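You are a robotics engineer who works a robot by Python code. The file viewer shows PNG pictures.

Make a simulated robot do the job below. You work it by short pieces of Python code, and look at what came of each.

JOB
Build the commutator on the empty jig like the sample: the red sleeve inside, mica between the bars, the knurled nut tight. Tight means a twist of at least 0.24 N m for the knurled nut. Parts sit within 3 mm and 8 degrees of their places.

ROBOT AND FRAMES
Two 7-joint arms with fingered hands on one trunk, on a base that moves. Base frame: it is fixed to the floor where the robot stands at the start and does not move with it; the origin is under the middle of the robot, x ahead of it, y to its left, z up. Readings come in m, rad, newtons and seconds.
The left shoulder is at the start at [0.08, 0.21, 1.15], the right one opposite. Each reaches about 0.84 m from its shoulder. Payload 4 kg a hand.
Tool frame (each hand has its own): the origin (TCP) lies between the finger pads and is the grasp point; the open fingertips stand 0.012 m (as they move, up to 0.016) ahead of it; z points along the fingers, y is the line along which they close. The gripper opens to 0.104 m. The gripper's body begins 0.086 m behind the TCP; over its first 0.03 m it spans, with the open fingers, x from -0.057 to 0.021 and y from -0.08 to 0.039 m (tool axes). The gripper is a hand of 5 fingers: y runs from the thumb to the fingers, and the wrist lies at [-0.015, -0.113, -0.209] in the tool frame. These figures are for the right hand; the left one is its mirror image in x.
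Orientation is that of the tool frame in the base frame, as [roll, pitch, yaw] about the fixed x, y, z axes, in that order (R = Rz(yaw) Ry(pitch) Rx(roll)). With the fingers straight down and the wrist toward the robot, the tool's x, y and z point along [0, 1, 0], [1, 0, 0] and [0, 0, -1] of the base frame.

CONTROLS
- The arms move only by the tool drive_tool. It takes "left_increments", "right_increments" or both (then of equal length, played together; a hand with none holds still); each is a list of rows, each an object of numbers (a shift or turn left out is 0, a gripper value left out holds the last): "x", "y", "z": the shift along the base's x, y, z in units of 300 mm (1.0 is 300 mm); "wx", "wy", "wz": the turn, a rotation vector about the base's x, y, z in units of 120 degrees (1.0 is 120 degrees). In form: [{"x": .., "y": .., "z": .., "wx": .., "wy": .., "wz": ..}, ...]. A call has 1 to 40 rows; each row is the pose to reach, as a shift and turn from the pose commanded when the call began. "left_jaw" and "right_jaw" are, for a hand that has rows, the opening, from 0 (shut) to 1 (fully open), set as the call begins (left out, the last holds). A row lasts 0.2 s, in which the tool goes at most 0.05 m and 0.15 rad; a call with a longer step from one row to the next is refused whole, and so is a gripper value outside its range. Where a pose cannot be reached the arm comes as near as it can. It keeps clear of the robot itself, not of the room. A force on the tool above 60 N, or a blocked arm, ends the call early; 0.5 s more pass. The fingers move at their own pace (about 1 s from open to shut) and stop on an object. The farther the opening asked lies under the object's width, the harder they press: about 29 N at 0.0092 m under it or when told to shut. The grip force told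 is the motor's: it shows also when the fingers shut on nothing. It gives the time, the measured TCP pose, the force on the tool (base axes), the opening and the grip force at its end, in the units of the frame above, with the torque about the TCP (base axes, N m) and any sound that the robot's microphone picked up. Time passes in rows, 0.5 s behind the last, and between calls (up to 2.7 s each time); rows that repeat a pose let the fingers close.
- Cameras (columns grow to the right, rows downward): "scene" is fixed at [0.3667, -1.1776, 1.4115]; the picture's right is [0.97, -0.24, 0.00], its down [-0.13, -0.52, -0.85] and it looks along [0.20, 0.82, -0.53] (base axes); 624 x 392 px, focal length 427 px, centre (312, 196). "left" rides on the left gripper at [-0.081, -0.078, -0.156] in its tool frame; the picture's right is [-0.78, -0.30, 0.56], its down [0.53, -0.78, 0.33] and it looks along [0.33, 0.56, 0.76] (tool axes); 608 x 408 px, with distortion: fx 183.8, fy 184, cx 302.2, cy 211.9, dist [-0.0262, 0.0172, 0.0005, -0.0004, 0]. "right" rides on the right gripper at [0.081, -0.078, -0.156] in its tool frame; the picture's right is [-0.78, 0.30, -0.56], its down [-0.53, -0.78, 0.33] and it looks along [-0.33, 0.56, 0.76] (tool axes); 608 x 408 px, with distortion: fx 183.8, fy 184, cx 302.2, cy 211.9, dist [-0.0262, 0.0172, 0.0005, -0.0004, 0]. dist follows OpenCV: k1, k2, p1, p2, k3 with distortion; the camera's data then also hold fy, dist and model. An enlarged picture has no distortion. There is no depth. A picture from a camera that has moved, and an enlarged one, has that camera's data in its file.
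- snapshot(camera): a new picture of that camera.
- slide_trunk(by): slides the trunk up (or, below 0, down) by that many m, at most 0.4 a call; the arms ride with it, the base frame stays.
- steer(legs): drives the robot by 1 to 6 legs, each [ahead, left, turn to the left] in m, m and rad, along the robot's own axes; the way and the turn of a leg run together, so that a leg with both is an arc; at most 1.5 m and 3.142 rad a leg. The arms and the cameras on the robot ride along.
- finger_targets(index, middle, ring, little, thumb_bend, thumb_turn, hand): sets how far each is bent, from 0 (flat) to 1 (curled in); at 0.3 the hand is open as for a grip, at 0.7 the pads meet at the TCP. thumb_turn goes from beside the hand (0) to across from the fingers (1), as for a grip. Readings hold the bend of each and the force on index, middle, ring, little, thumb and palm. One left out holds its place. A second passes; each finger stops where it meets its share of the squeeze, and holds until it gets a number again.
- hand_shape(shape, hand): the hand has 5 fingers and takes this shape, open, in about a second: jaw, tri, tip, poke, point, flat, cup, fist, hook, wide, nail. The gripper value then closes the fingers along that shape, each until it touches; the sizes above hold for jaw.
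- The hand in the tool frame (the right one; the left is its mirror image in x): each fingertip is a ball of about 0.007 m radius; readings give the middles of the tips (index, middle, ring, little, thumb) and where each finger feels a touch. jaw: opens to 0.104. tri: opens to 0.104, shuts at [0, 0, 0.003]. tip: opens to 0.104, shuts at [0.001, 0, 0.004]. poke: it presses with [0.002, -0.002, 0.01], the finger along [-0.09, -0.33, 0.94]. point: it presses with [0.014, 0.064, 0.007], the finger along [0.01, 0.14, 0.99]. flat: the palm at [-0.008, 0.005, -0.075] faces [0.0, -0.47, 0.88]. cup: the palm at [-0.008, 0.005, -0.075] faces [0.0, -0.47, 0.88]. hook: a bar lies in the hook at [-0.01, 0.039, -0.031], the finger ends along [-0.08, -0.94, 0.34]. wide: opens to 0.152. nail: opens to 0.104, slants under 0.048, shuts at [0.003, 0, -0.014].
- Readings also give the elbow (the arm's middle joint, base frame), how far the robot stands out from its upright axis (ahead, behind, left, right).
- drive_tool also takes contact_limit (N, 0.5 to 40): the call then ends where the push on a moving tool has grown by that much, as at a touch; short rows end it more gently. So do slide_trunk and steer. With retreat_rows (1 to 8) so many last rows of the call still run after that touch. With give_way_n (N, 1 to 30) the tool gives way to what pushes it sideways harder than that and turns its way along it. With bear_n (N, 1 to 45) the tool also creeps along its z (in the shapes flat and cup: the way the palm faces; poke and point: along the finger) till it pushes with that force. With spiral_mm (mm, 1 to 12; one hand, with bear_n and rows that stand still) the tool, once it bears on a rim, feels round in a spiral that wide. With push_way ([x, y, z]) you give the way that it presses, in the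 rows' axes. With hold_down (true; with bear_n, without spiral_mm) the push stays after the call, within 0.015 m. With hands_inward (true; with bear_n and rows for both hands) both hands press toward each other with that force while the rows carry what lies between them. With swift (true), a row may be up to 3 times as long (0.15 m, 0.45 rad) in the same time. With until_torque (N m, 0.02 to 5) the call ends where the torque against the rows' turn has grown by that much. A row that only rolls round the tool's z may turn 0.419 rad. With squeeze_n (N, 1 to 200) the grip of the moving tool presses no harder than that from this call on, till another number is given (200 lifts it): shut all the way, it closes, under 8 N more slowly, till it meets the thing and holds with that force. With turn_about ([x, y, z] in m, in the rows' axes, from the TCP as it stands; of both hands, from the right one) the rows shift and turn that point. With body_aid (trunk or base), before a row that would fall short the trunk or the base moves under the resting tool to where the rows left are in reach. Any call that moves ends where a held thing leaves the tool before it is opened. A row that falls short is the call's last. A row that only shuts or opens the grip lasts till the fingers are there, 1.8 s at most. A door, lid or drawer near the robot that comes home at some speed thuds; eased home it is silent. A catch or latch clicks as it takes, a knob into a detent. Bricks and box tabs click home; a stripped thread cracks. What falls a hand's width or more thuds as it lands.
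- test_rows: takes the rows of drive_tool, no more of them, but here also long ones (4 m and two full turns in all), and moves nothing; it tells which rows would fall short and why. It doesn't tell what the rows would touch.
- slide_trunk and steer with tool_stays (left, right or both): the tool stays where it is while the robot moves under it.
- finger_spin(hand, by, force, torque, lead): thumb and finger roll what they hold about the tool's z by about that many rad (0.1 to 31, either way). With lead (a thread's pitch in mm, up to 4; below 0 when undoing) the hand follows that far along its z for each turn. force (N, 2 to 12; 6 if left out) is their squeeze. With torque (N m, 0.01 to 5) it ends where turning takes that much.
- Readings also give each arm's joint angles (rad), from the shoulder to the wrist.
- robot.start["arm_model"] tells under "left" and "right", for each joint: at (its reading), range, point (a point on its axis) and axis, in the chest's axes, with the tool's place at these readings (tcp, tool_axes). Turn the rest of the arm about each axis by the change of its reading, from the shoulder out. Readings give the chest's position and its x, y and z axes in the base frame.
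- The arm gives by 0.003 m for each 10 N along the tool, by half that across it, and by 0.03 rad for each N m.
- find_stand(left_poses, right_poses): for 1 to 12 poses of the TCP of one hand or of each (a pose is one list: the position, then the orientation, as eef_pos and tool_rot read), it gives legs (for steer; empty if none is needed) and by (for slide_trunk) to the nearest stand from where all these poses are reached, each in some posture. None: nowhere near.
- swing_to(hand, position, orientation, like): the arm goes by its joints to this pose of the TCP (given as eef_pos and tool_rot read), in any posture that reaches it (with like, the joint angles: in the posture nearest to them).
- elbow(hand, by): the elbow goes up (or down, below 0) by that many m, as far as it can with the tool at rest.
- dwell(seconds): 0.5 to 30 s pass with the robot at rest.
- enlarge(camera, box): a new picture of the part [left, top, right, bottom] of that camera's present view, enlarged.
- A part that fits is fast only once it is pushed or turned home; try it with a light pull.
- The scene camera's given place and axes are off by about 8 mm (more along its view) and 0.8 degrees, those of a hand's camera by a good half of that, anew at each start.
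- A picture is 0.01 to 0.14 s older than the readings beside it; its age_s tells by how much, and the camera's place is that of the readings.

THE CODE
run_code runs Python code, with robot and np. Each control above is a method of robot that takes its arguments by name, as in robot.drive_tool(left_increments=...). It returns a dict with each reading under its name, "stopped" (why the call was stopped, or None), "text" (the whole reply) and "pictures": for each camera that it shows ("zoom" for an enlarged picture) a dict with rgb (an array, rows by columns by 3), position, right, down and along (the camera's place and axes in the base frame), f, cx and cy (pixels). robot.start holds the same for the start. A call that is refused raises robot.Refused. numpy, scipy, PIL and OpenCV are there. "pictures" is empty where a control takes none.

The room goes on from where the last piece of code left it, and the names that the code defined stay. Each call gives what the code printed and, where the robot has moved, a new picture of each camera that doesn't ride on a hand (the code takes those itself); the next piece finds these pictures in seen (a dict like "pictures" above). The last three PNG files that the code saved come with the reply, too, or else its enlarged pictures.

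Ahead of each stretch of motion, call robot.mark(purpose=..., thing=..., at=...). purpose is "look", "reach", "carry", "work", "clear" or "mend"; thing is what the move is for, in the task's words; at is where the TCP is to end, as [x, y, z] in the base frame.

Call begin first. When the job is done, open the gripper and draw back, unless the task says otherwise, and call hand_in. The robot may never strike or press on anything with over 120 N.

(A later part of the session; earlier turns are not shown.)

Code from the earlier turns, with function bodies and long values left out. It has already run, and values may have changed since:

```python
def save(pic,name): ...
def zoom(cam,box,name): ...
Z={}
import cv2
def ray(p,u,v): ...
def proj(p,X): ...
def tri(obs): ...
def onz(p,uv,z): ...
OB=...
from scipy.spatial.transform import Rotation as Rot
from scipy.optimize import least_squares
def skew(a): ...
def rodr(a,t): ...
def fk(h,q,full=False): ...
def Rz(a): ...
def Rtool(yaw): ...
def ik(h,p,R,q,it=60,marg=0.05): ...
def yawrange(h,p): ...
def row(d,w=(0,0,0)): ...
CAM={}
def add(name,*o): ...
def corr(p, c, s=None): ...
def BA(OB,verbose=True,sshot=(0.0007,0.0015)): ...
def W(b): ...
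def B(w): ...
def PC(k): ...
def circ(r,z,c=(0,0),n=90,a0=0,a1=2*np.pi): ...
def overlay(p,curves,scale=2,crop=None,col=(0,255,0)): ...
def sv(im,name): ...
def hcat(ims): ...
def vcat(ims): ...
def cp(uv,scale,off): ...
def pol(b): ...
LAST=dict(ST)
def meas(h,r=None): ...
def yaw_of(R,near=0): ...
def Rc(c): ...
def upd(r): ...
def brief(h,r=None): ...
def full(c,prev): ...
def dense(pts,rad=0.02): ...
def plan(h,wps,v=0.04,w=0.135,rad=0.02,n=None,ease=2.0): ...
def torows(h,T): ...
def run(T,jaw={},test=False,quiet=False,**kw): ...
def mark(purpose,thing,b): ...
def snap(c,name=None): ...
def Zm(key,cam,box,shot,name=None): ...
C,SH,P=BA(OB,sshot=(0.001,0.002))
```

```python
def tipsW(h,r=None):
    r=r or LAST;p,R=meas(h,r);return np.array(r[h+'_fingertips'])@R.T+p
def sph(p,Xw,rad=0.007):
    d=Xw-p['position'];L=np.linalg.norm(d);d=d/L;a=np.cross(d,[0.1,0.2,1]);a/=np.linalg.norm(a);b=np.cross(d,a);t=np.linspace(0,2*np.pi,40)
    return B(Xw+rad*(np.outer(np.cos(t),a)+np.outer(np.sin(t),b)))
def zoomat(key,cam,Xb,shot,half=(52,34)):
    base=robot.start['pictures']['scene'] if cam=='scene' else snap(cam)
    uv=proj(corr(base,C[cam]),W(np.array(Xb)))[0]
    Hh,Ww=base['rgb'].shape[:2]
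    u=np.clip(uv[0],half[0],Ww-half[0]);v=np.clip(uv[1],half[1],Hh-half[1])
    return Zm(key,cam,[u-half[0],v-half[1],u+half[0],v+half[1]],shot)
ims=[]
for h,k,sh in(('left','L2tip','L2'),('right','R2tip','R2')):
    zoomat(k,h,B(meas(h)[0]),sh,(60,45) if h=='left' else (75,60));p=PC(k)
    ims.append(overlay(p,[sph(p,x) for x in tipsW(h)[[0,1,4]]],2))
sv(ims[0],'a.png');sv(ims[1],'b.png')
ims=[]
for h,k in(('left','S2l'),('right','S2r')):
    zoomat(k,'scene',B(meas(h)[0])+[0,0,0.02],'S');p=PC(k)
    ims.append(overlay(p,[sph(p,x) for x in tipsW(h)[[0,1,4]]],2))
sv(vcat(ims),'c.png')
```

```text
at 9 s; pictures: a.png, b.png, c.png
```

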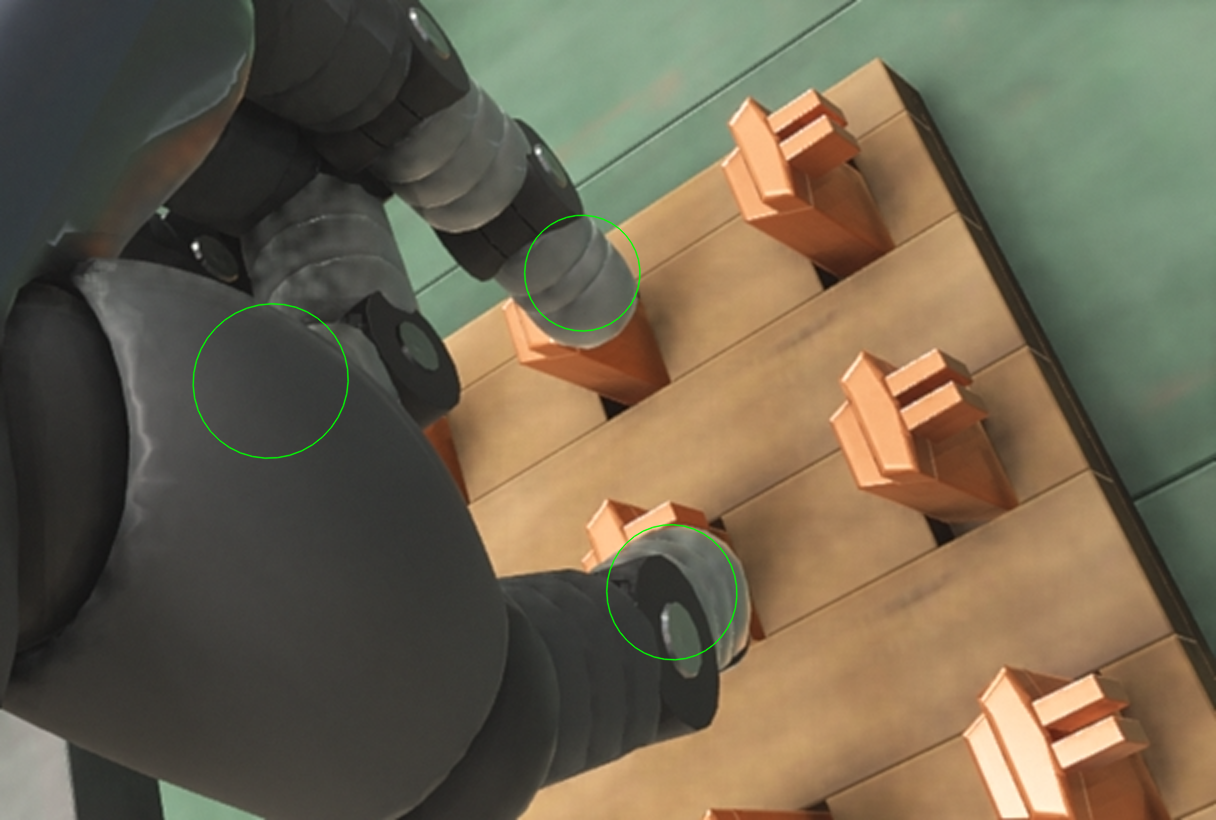

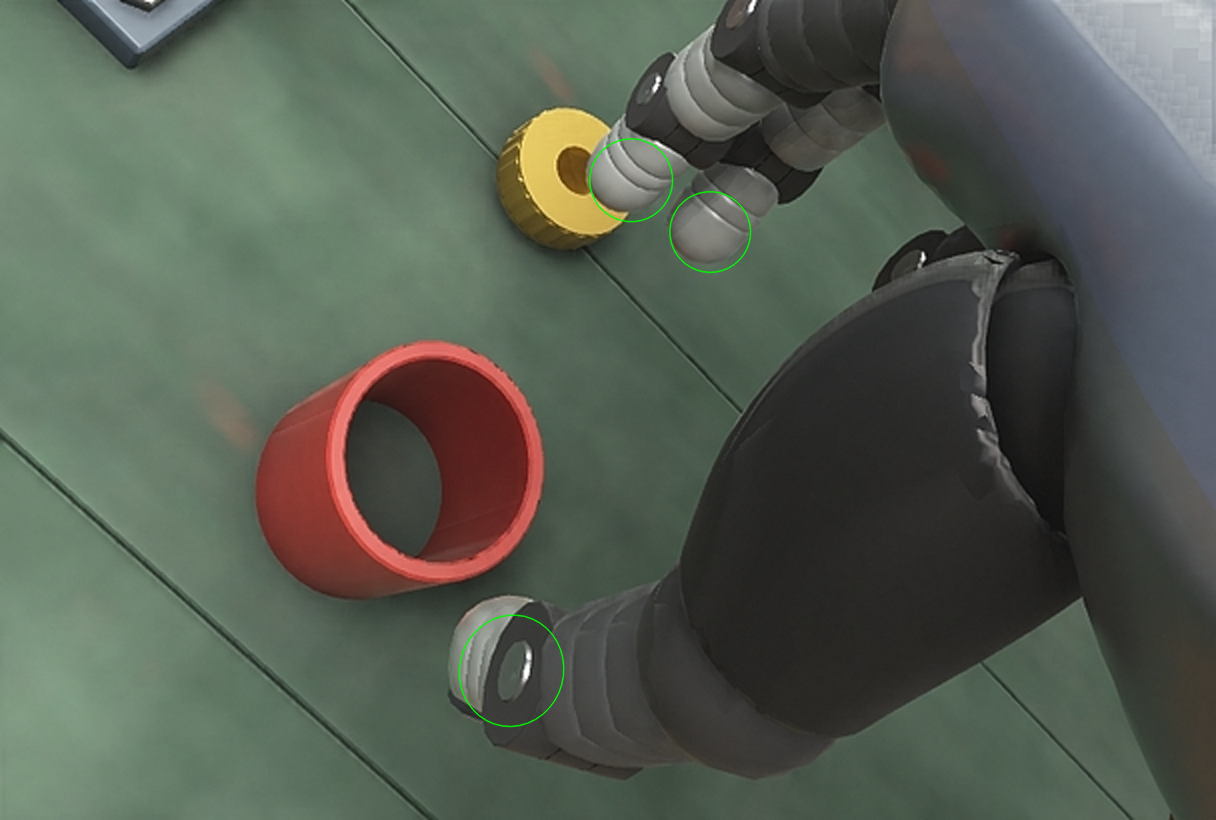

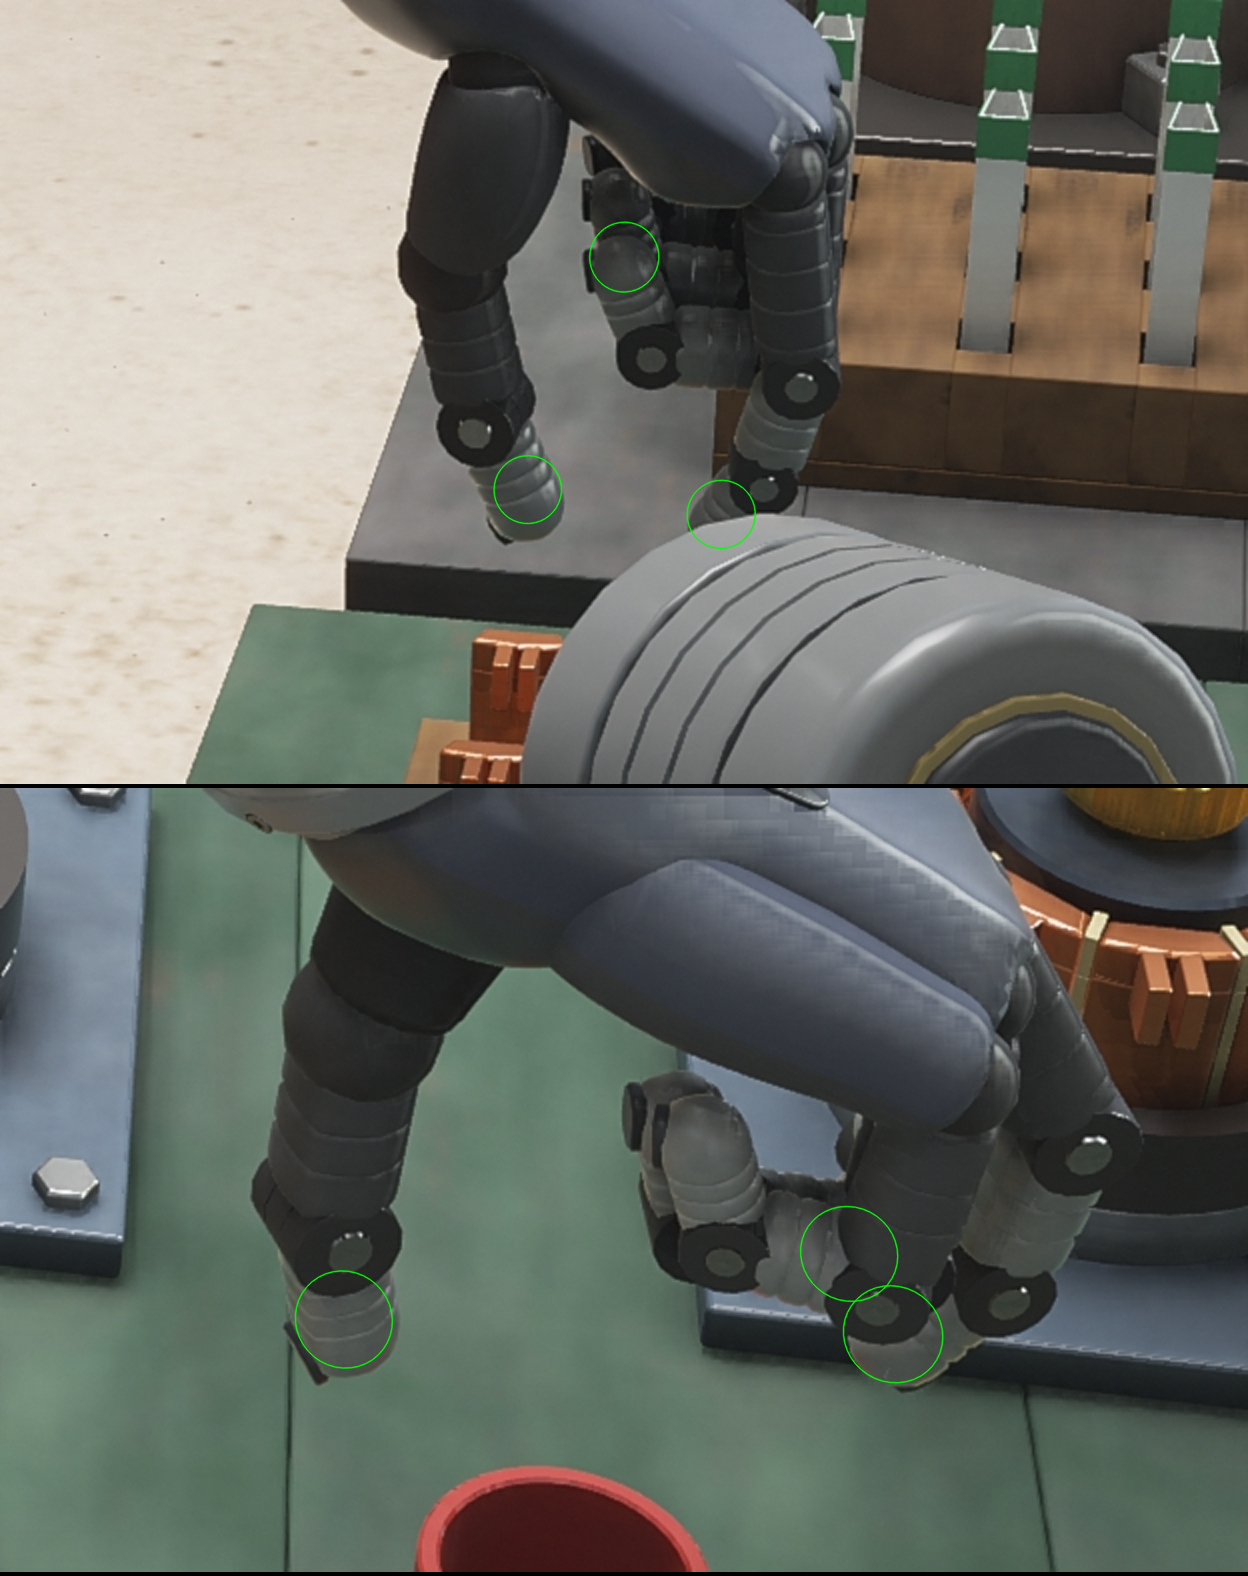

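```python
PRI={}  # point name -> (world pos, shot, sigma)
tl=tipsW('left');tr=tipsW('right')
add('L2i',('L2tip',(289,145)));PRI['L2i']=(tl[0],'L2',0.0008)
add('L2t',('L2tip',(339,298.5)),('S2l',(263,252)));PRI['L2t']=(tl[4],'L2',0.0008)
add('R2i',('R2tip',(315,85.5)));PRI['R2i']=(tr[0],'R2',0.0008)
add('R2m',('R2tip',(355,112.5)),('S2r',(446.5,275)));PRI['R2m']=(tr[1],'R2',0.0008)
add('R2t',('R2tip',(254.5,328.5)),('S2r',(172,268)));PRI['R2t']=(tr[4],'R2',0.0008)
LEVEL=[['b-+','b++','b--','b+-','s-+','s--','s+-'],['rack--','rack-+','rack+-','rack++'],['m-+','m++','m--','m+-']]
from scipy.sparse import lil_matrix
def BA(OB,verbose=True,sshot=(0.0009,0.002)):
    names=list(OB);shots=sorted({CAM[k][1] for n in OB for k,_ in OB[n]}-{'S'});cams=['scene','left','right']
    X0=np.array([PRI[n][0] if n in PRI else tri([(Z[a],b) for a,b in OB[n]])[0] for n in names])
    x0=np.r_[np.zeros(18+6*len(shots)),X0.ravel()]
    keys={k for n in OB for k,_ in OB[n]}
    cpos={CAM[k][1]:Z[k]['position'] for k in keys}
    def un(x):
        return {c:x[6*i:6*i+6] for i,c in enumerate(cams)},{s:x[18+6*i:24+6*i] for i,s in enumerate(shots)},dict(zip(names,x[18+6*len(shots):].reshape(-1,3)))
    byk={k:[(n,uv) for n in names for kk,uv in OB[n] if kk==k] for k in keys}
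    def res(x,det=False):
        C,S,P=un(x);R=[];D={}
        for k in byk:
            pc=corr(Z[k],C[CAM[k][0]],S.get(CAM[k][1]))
            e=proj(pc,np.array([P[n] for n,_ in byk[k]]))-np.array([uv for _,uv in byk[k]])
            for (n,_),ee in zip(byk[k],e):R.extend(ee/(2.0 if n in PRI else 0.8));D[n,k]=ee
        if det:return D
        for n,(X,s,sg) in PRI.items():
            Xc=cpos[s]+S[s][:3]+Rot.from_rotvec(S[s][3:]).apply(X-cpos[s]);R.extend((P[n]-Xc)/sg)
        for L in LEVEL:
            zz=np.array([P[n][2] for n in L]);R.extend((zz-zz.mean())/0.0002)
        R.extend(C['scene']/np.array([.006,.006,.012,.01,.01,.01]))
        for c in('left','right'):R.extend(C[c]/np.array([.003,.003,.006,.006,.006,.006]))
        for s in shots:R.extend(S[s]/np.repeat(sshot,3))
        return np.array(R)
    o=least_squares(res,x0,loss='soft_l1',f_scale=2,x_scale=1e-3)
    C,S,P=un(o.x)
    if verbose:
        for c in C:print(c,C[c])
        for s in S:print(s,S[s])
        D=res(o.x,True);print('rms',np.sqrt(np.mean([e@e for e in D.values()])),[(k,e.round(1)) for k,e in D.items() if np.linalg.norm(e)>2.5])
    return C,S,P
C,SH,P=BA(OB)
for n in P:print(n,B(P[n]),(1000*(P[n]-PRI[n][0])).round(1) if n in PRI else '')
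```

```text
scene [-0.0004  0.0051  0.0135 -0.0014  0.0016 -0.0069]
left [-0.0039 -0.0009 -0.0007 -0.001  -0.0052 -0.0021]
right [ 0.0028  0.0035  0.0001 -0.0015  0.0024 -0.0012]
L0 [-0.0006  0.0006 -0.0001  0.0008 -0.0002  0.0001]
L1 [-0.0002 -0.0001 -0.0001  0.0002  0.0003  0.0005]
L2 [ 0.0002 -0.0001 -0.0004 -0.0005  0.0006  0.0004]
R0 [ 0.0009 -0.0002  0.0002  0.0002 -0.0017 -0.0008]
R1 [-0.0001  0.0004  0.0002  0.0004  0.0003 -0.0007]
R2 [-0.0002 -0.0008  0.0003 -0.0012  0.0003  0.0016]
rms 0.9314048539238743 [(('rack--', 'Lbars'), array([0.7, 2.6])), (('m++', 'R2jig'), array([2.6, 1.2])), (('rack--', 'Rbars'), array([ 3.8, -2.5]))]
b-+ [-0.0588  0.0602  0.8117] 
b++ [0.0591 0.06   0.8117] 
b-- [-0.059  -0.0578  0.8117] 
b+- [ 0.0592 -0.058   0.8117] 
stud [0.0002 0.0013 0.8885] 
s-+ [0.1811 0.0603 0.8117] 
s-- [ 0.181  -0.058   0.8115] 
sstud [0.2402 0.0014 0.8897] 
rack-- [-0.0914  0.1738  0.8177] 
rack-+ [-0.0908  0.3292  0.8179] 
rack+- [0.0711 0.1738 0.8179] 
s+- [ 0.2991 -0.058   0.8117] 
sleeve [ 0.1386 -0.1655  0.838 ] 
nut [ 0.2286 -0.154   0.8147] 
cap [0.1661 0.3139 0.8101] 
m-+ [-0.0909 -0.1611  0.8202] 
m++ [ 0.0507 -0.1608  0.8202] 
m-- [-0.0905 -0.316   0.8202] 
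m+- [ 0.0505 -0.3156  0.8202] 
rack++ [0.0718 0.3292 0.8179] 
L2i [-0.0124  0.1926  0.946 ] [-0.1  0.7 -0.4]
L2t [-0.0525  0.1934  0.9466] [-0.1 -0.5 -1.1]
R2i [ 0.1753 -0.1475  0.8927] [ 0.4 -0.9  0.7]
R2m [ 0.1799 -0.1645  0.8927] [-0.1 -1.   0.7]
R2t [ 0.1001 -0.1769  0.8944] [ 0.1 -0.8  0.3]
at 9 s; pictures: none, as the robot has not moved
```

```python
from scipy.ndimage import map_coordinates,gaussian_filter
from scipy.spatial import ConvexHull
def hull(V):
    E=ConvexHull(V).equations;E=np.unique(E.round(7),axis=0);return E
def prism(poly,z0,z1):
    poly=np.asarray(poly)[:,:2];return np.vstack([np.c_[poly,np.full(len(poly),z0)],np.c_[poly,np.full(len(poly),z1)]])
def cyl(r,z0,z1,c=(0,0),n=24): return hull(prism(circ(r,0,c,n+1)[:-1],z0,z1))
def tube(r0,r1,z0,z1,c=(0,0),n=24):
    a=circ(r0*1.008,0,c,n+1);b=circ(r1,0,c,n+1);return [hull(prism([a[i],a[i+1],b[i+1],b[i]],z0,z1)) for i in range(n)]
def visible(cam,X,solids,eps=0.0004):
    vis=np.ones(len(X),bool);D=X-cam
    for E in solids:
        n=E[:,:3];d=E[:,3]+eps
        a=n@cam+d;b=D@n.T
        with np.errstate(divide='ignore',invalid='ignore'):t=-a/b
        t0=np.where(b<0,t,-np.inf).max(1);t1=np.where(b>0,t,np.inf).min(1)
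        vis&=~((np.maximum(t0,0)<np.minimum(t1,1)))
    return vis
def seg(a,b,n=8):
    t=((np.arange(n)+0.5)/n*0.84+0.08)[:,None];a=np.asarray(a,float);b=np.asarray(b,float);return a+(b-a)*t
def flat(curves):
    X=np.vstack(curves);T=np.vstack([np.gradient(c,axis=0) for c in curves]);return X,T/np.linalg.norm(T,axis=1)[:,None]
def projB(p,Xb):
    X=W(Xb)-p['position'];z=X@p['along'];return np.stack([p['cx']+p['f']*(X@p['right'])/z,p['cy']+p['f']*(X@p['down'])/z],1)
_sm={}
def smooth(p):
    k=id(p['rgb'])
    if k not in _sm:_sm[k]=(p['rgb'],gaussian_filter(np.sqrt(p['rgb'].astype(np.float32))*16,(0.7,0.7,0)))
    return _sm[k][1]
def search(p,X,T,vis,R,thr=2.5):
    uv=projB(p,X);t=projB(p,X+1e-4*T)-uv;t/=np.linalg.norm(t,axis=1)[:,None]+1e-12;n=np.c_[-t[:,1],t[:,0]]
    im=smooth(p);Hh,Ww=im.shape[:2]
    ok=vis&(uv[:,0]>R+2)&(uv[:,0]<Ww-R-3)&(uv[:,1]>R+2)&(uv[:,1]<Hh-R-3)
    if p.get('mask') is not None:
        ii=np.clip(uv.round().astype(int),0,[Ww-1,Hh-1]);ok&=~p['mask'][ii[:,1],ii[:,0]]
    idx=np.where(ok)[0]
    if len(idx)==0:return idx,np.zeros((0,2)),np.zeros((0,2)),np.zeros(0)
    s=np.arange(-R-0.5,R+0.51,0.25)
    pts=uv[idx,None,None,:]+s[None,:,None,None]*n[idx,None,None,:]+np.array([-1.5,0,1.5])[None,None,:,None]*t[idx,None,None,:]
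    pr=np.stack([map_coordinates(im[...,c],[pts[...,1],pts[...,0]],order=1).mean(2) for c in range(3)],-1)
    g=np.linalg.norm(pr[:,4:]-pr[:,:-4],axis=-1);s=s[2:-2]
    pk=np.zeros_like(g,bool);pk[:,1:-1]=(g[:,1:-1]>=g[:,:-2])&(g[:,1:-1]>g[:,2:])
    sc=np.where(pk,np.minimum(g,25)**0.8*np.exp(-0.5*(s/(0.6*R))**2),0);j=sc.argmax(1);gi=g[np.arange(len(idx)),j]
    good=(sc.max(1)>0)&(gi>thr);idx=idx[good]
    return idx,uv[idx]+s[j[good],None]*n[idx],n[idx],np.minimum(gi[good]/12,1)
def fit(model,x0,sig,pics,Rs=(6,4,3,2.5),camfn=None,verbose=True,occ=None):
    # model(x)->curves ; occ(x)->solids ; camfn(x,i)->picture with pose
    x0=np.array(x0,float);x=x0.copy();sig=np.array(sig,float)
    cf=camfn or (lambda x,i:pics[i])
    for R in Rs:
        X,T=flat(model(x));so=occ(x) if occ else [];M=[]
        for i in range(len(pics)):
            p=cf(x,i);M.append(search(p,X,T,visible(B(p['position']),X,so),R))
        def res(y,det=False):
            xx=x0+y*sig;X=np.vstack(model(xx));out=[]
            for i,(idx,q,n,w) in enumerate(M):
                out.append(((projB(cf(xx,i),X[idx])-q)*n).sum(1)*(1 if det else np.sqrt(w)*0.6))
            return out if det else np.concatenate(out+[y])
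        o=least_squares(res,(x-x0)/sig,loss='cauchy',f_scale=max(0.5,R/6),max_nfev=15) if False else None
        y=(x-x0)/sig
        for it in range(6):
            r0=res(y);Jm=np.stack([(res(y+1e-3*e)-r0)/1e-3 for e in np.eye(len(y))],1)
            w=1/(1+(r0/max(0.5,R/6))**2);w[-len(y):]=1
            H=Jm.T@(Jm*w[:,None]);dy=-np.linalg.solve(H,Jm.T@(w*r0));y=y+dy
            if np.abs(dy).max()<1e-3:break
        x=x0+y*sig
    sd=np.sqrt(np.diag(np.linalg.inv(H)))*sig
    if verbose:print('  fit',[(len(d),round(float(np.median(np.abs(d))),2)) for d in res(y,True) if len(d)])
    return x,sd
def show(p,curves,solids=[],scale=2,crop=None,col=(0,255,0),pad=25):
    X=np.vstack(curves);vis=visible(B(p['position']),X,solids);uv=projB(p,X)
    im=cv2.resize(np.ascontiguousarray(p['rgb']).astype(np.uint8),None,fx=scale,fy=scale,interpolation=cv2.INTER_CUBIC)
    for q in uv[vis]:
        if abs(q).max()<3000:cv2.circle(im,tuple(np.round(((q+0.5)*scale-0.5)*16).astype(int)),14,col,-1,cv2.LINE_AA,4)
    if isinstance(crop,str):crop=np.r_[np.maximum(uv.min(0)-pad,0),uv.max(0)+pad]
    if crop is not None: im=im[int(crop[1]*scale):int(crop[3]*scale),int(crop[0]*scale):int(crop[2]*scale)]
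    return im
def sleeveM(x): return [circ(x[2],x[4],x[:2],60),circ(x[3],x[4],x[:2],60),circ(x[2],x[5],x[:2],60),circ(x[3],x[5],x[:2],60)]
def sleeveO(x): return tube(x[3],x[2],x[5],x[4],x[:2])
ks=['sleeve','R2tip','L1sam','R1sam'];pics=[PC(k) for k in ks]
xs,sd=fit(sleeveM,[0.1386,-0.1655,0.022,0.019,0.838,0.801],[.002]*6,pics,occ=sleeveO);print(xs,sd)
sv(hcat([show(p,sleeveM(xs),sleeveO(xs),3,'auto') for p in pics]),'a.png')
J=np.array([0.0001,0.0011])
def ringM(x): return [circ(x[2],x[4],x[:2],90),circ(x[3],x[4],x[:2],90),circ(x[5],x[6],x[:2],90),circ(x[7],x[6],x[:2],50),circ(x[8],x[9],x[:2],50),circ(x[2],x[6],x[:2],90)]
def ringO(x): return tube(x[3],x[2],x[6]-.01,x[4],x[:2])+[cyl(x[7],x[6],x[9]-.001,x[:2]),cyl(.0055,x[6],.888,x[:2]),cyl(x[2],x[6]-.01,x[6],x[:2])]
ks=['jig','Ljig','L1jig','L2jig','R2jig','Rjig'];pics=[PC(k) for k in ks]
xr,sd=fit(ringM,[*J,.047,.040,.8386,.0385,.8218,.018,.0165,.860],[.001]*10,pics,occ=ringO);print(xr,sd)
sv(vcat([hcat([show(p,ringM(xr),ringO(xr),2,'auto') for p in pp]) for pp in(pics[:3],pics[3:])]),'b.png')
```

```text
fit [(158, 0.25), (175, 0.51), (175, 0.75), (168, 0.75)]
[ 0.139  -0.1655  0.0224  0.0189  0.8385  0.7998] [0.0001 0.0001 0.     0.0001 0.0001 0.0002]
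  fit [(313, 0.49), (329, 0.27), (357, 0.47), (330, 0.26), (133, 0.88), (320, 0.25)]
[0.0001 0.0014 0.047  0.0403 0.8387 0.0388 0.8213 0.018  0.0173 0.8605] [0.     0.     0.     0.     0.0001 0.0001 0.0001 0.0001 0.0001 0.0001]
at 9 s; pictures: b.png
```

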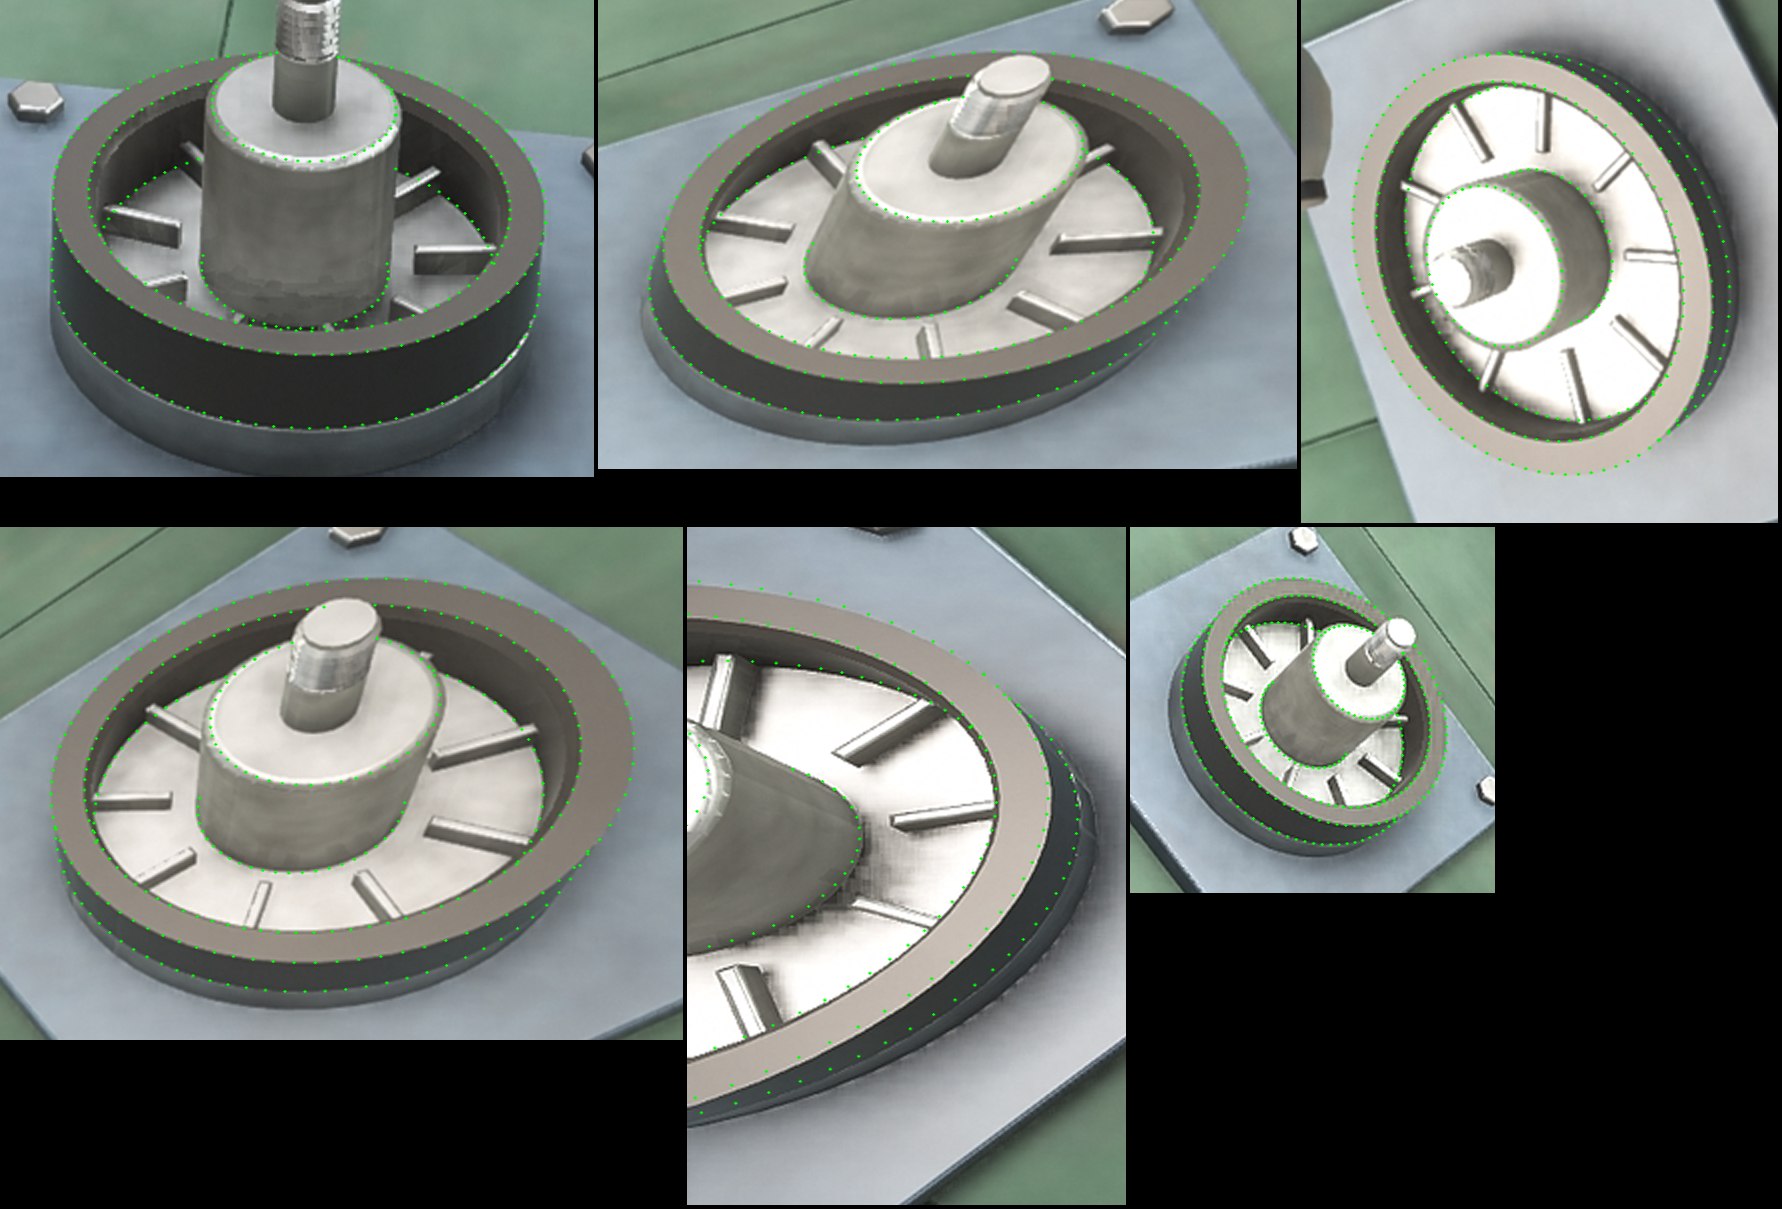

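```python
Zm('R2rib','right',[0,170,100,300],'R2','a.png')
zoomat('L2rib','left',[0,0,0.83],'L2',(55,40));save(Z['L2rib'],'b.png')
zoomat('L2bar','left',[-0.07,0.22,0.84],'L2',(50,34));sv(overlay(PC('L2bar'),[],2),'c.png')
```

```text
at 9 s; pictures: a.png, b.png, c.png
```

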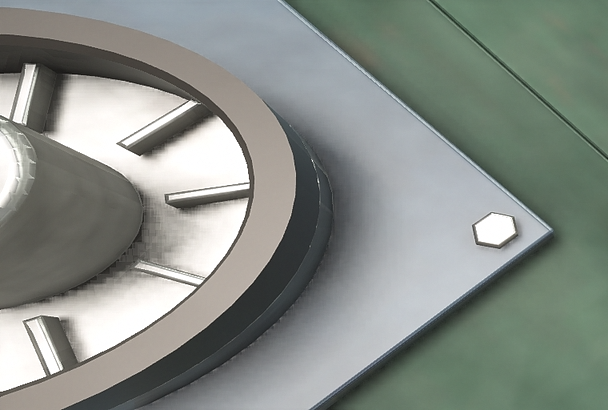

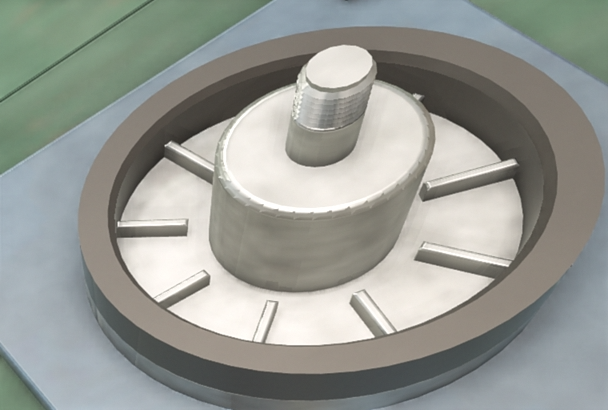

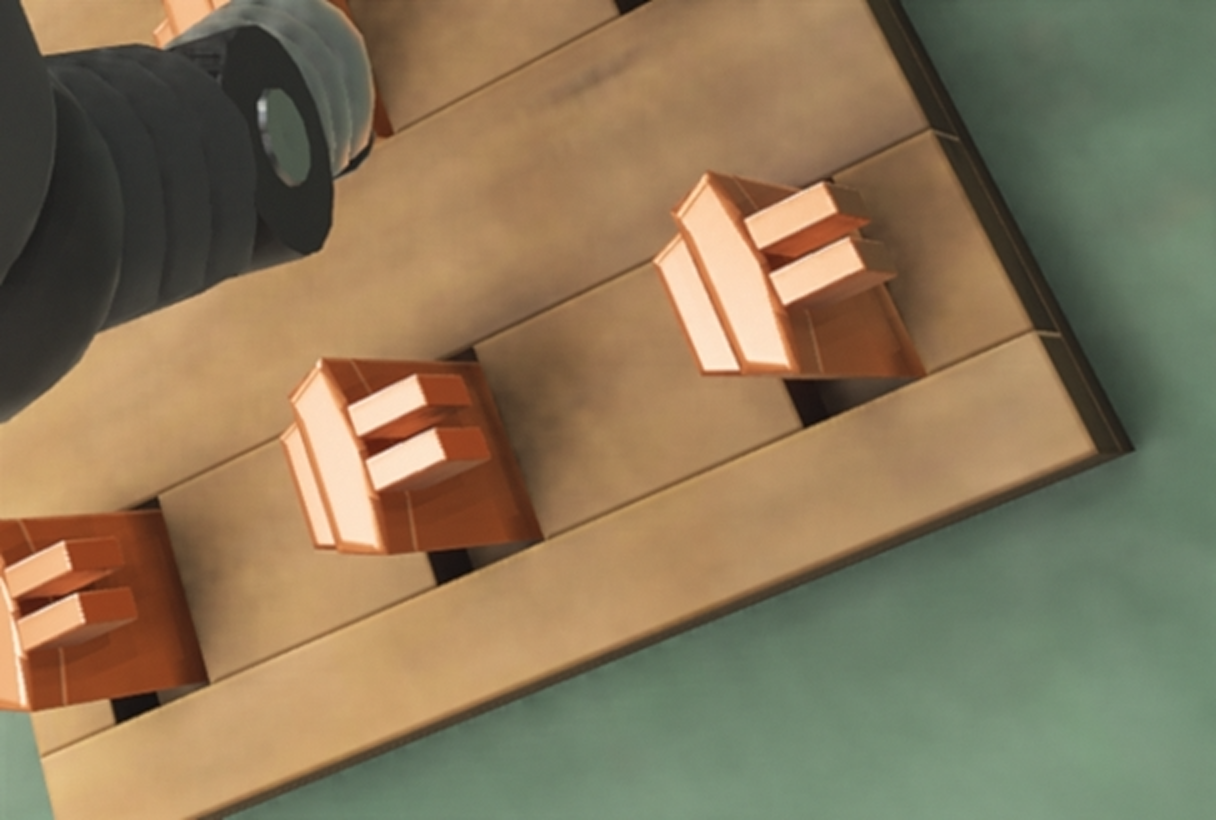

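```python
t20=np.tan(np.radians(20));c20=np.cos(np.radians(20))
def barverts(g):
    xi,xs,Ro,gap,H,Hl,xf,f0,f1,hf,df=g
    hw=lambda x:x*t20-gap/c20
    ao=np.radians(20)-np.arcsin(gap/Ro)
    arc=[(Ro*np.cos(a),Ro*np.sin(a)) for a in np.linspace(-ao,ao,5)]
    low=np.array([(xi,hw(xi)),(xi,-hw(xi))]+arc);up=np.array([(xs,hw(xs)),(xs,-hw(xs))]+arc)
    return low,up,arc
def barcurves(g,dens=1):
    xi,xs,Ro,gap,H,Hl,xf,f0,f1,hf,df=g;low,up,arc=barverts(g);cs=[]
    S=lambda a,b,n:cs.append(seg(a,b,max(2,int(n*dens))))
    ao=np.arctan2(arc[-1][1],arc[-1][0])
    S([*low[0],Hl],[*low[1],Hl],8);S([*up[0],H],[*up[1],H],8);S([*low[0],0],[*low[1],0],6)
    cs.append(circ(Ro,0,(0,0),int(10*dens),-ao*.9,ao*.9))
    for s,k in((1,0),(-1,1)):
        o=arc[-1] if s>0 else arc[0]
        S([*low[k],0],[*low[k],Hl],12);S([*o,0],[*o,H],14);S([*low[k],Hl],[*up[k],Hl],4);S([*up[k],H],[*o,H],4);S([*up[k],Hl],[*up[k],H],3);S([*low[k],0],[*o,0],6)
        cs.append(circ(Ro,H,(0,0),3,s*0.17,s*ao*.92))
        for f in(f0,f1):
            S([Ro,s*f,H-df],[xf,s*f,H-df],5);S([xf,s*f,H-df],[xf,s*f,H-hf],5)
        S([Ro,s*f1,H-hf],[xf,s*f1,H-hf],5);S([xf,s*f0,H-df],[xf,s*f1,H-df],2);S([xf,s*f0,H-hf],[xf,s*f1,H-hf],2)
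    return cs
def barsolids(g):
    xi,xs,Ro,gap,H,Hl,xf,f0,f1,hf,df=g;low,up,arc=barverts(g)
    return [prism(low,0,Hl),prism(up,0,H)]+[prism([(Ro-.002,s*f0),(xf,s*f0),(xf,s*f1),(Ro-.002,s*f1)],H-hf,H-df) for s in(1,-1)]
def box(u0,u1,v0,v1,z0,z1): return hull(prism([(u0,v0),(u1,v0),(u1,v1),(u0,v1)],z0,z1))
XC=0.0305 # reference point on the bar's radial axis
def place(L,pos,yaw,tilt=(0,0),zp=0):
    R=Rz(yaw)@Rot.from_rotvec([tilt[0],tilt[1],0]).as_matrix();o=np.array([XC,0,zp])
    return [(c-o)@R.T+np.array(pos)+[0,0,zp] for c in L]
G0=np.array([.0228,.0295,.038,.0015,.048,.042,.049,.0017,.005,.012,.0005])
def grid(x): return [(x[0]+i*x[2],x[1]+j*x[3],x[4]) for j in(-1,0,1) for i in(-1,0,1)]
def rackM(x):
    L=barcurves(x[5:],0.8);return [c for p in grid(x) for c in place(L,p,-np.pi/2)]
RACKB=box(-0.091,0.0715,0.174,0.329,0.8,0.8179)
def rackO(x):
    L=barsolids(x[5:]);return [hull(c) for p in grid(x) for c in place(L,p,-np.pi/2)]+[RACKB]
print(B(tri([(PC('L2bar'),(860/2,270/2)),(PC('bars'),(143,206))])[0]))
ks=['bars','Lbars','Rbars','L2tip','L2bar','L2bars'];pics=[PC(k) for k in ks]
x0=np.r_[-0.0098,0.2515,0.060,0.060,0.806,G0]
sv(vcat([hcat([show(p,rackM(x0),rackO(x0),1.5) for p in pp]) for pp in(pics[:2],pics[2:4],pics[4:])]),'b.png')
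```

```text
[-0.0695  0.18    0.8557]
at 9 s; pictures: b.png
```

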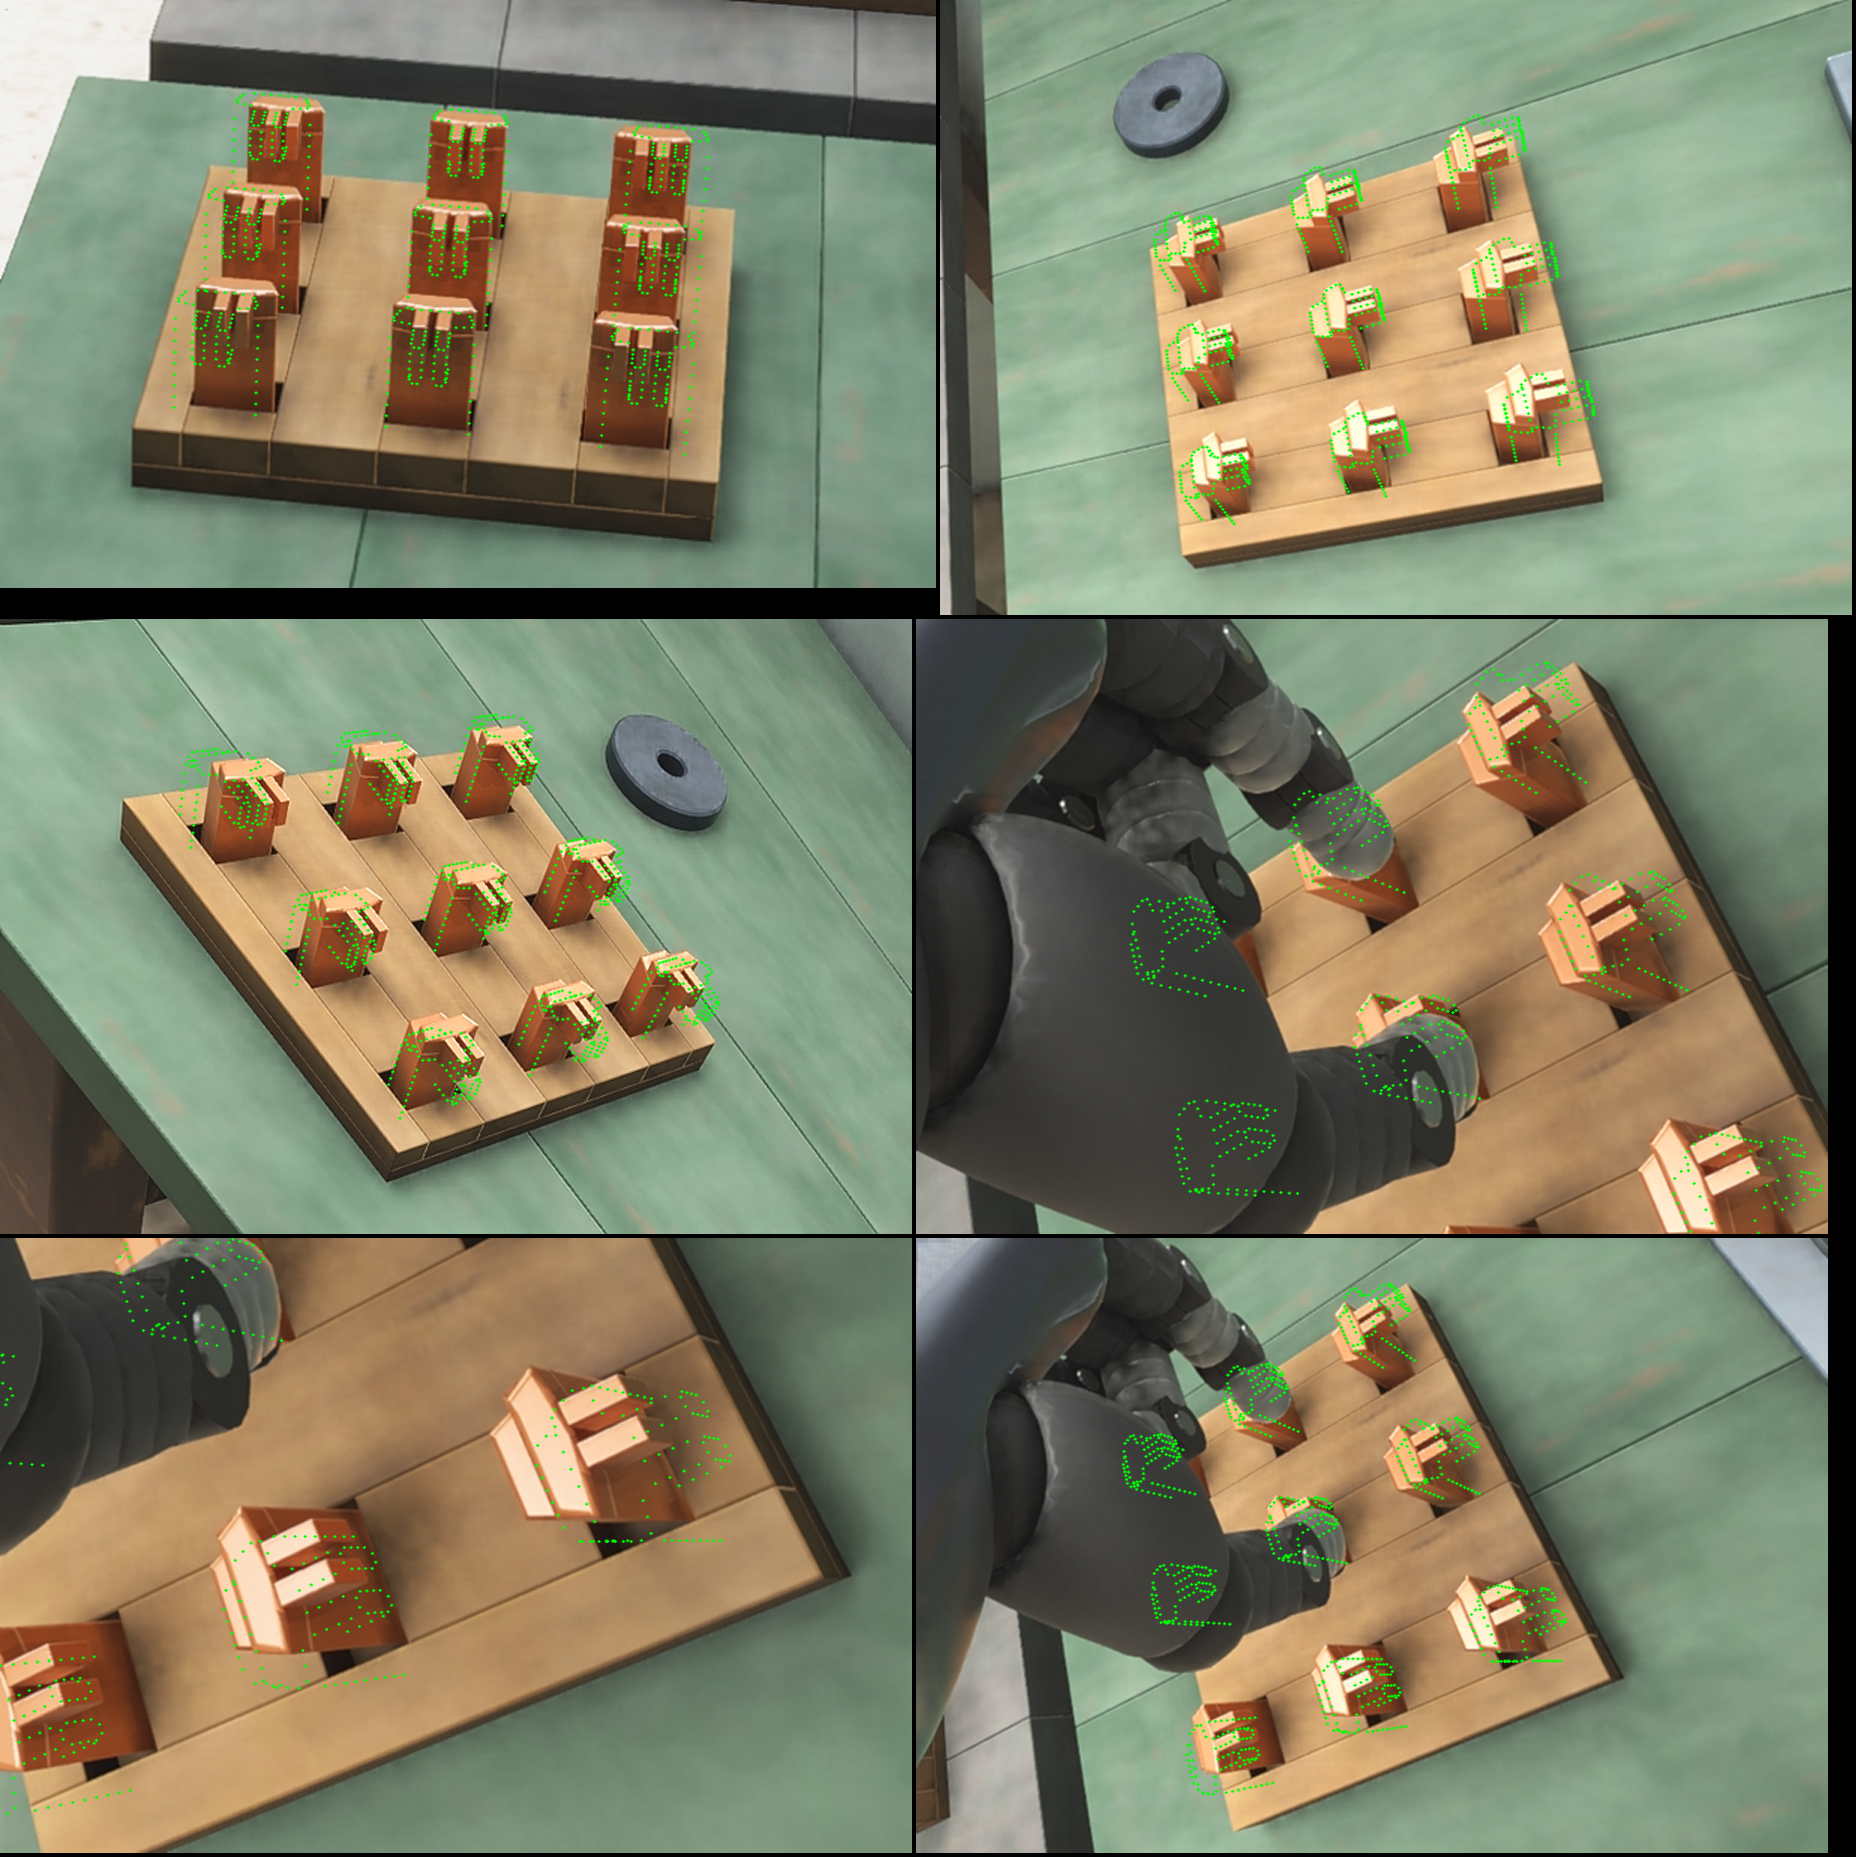

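```python
def graymask(p):
    im=gaussian_filter(p['rgb'].astype(np.float32),(1,1,0));m=((im[...,0]-im[...,2]<14)&(im[...,1]-im[...,2]<12)).astype(np.uint8)
    m=cv2.morphologyEx(m,cv2.MORPH_OPEN,np.ones((15,15),np.uint8));return cv2.dilate(m,np.ones((7,7),np.uint8))>0
for k,p in zip(ks,pics):
    if k.startswith('L2'):p['mask']=graymask(p)
x0=np.r_[-0.0098,0.2525,0.055,0.055,0.806,G0]
xb,sd=fit(rackM,x0,[.002]*5+[.0003]*11,pics,Rs=(8,6,4),occ=rackO);print(xb)
xb,sd=fit(rackM,xb,[.002]*5+[.001]*11,pics,Rs=(5,4,3,2.5),occ=rackO);print(xb*1000,sd*1000)
sv(vcat([hcat([show(p,rackM(xb),rackO(xb),1.5) for p in pp]) for pp in(pics[:2],pics[2:4])]),'a.png')
sv(show(pics[4],rackM(xb),rackO(xb),2.5),'b.png')
```

```text
fit [(731, 0.32), (863, 0.52), (840, 0.41), (329, 0.38), (256, 0.44), (533, 0.33)]
[-0.0098  0.2515  0.055   0.055   0.8074  0.0234  0.0302  0.0378  0.0017  0.0487  0.0413  0.0479  0.0012  0.005   0.0115 -0.0003]
  fit [(730, 0.26), (856, 0.5), (837, 0.27), (328, 0.27), (257, 0.43), (527, 0.27)]
[ -9.8356 251.5128  55.0148  54.9641 807.3175  23.4025  30.1708  37.8123   1.6797  48.8249  41.1897  47.9421   1.171    5.0288  11.3944  -0.3889] [0.0259 0.4821 0.0248 0.0328 0.6712 0.4845 0.483  0.4638 0.1677 0.6712 0.6726 0.4827 0.0363 0.0327 0.1392 0.1063]
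at 9 s; pictures: a.png, b.png
```

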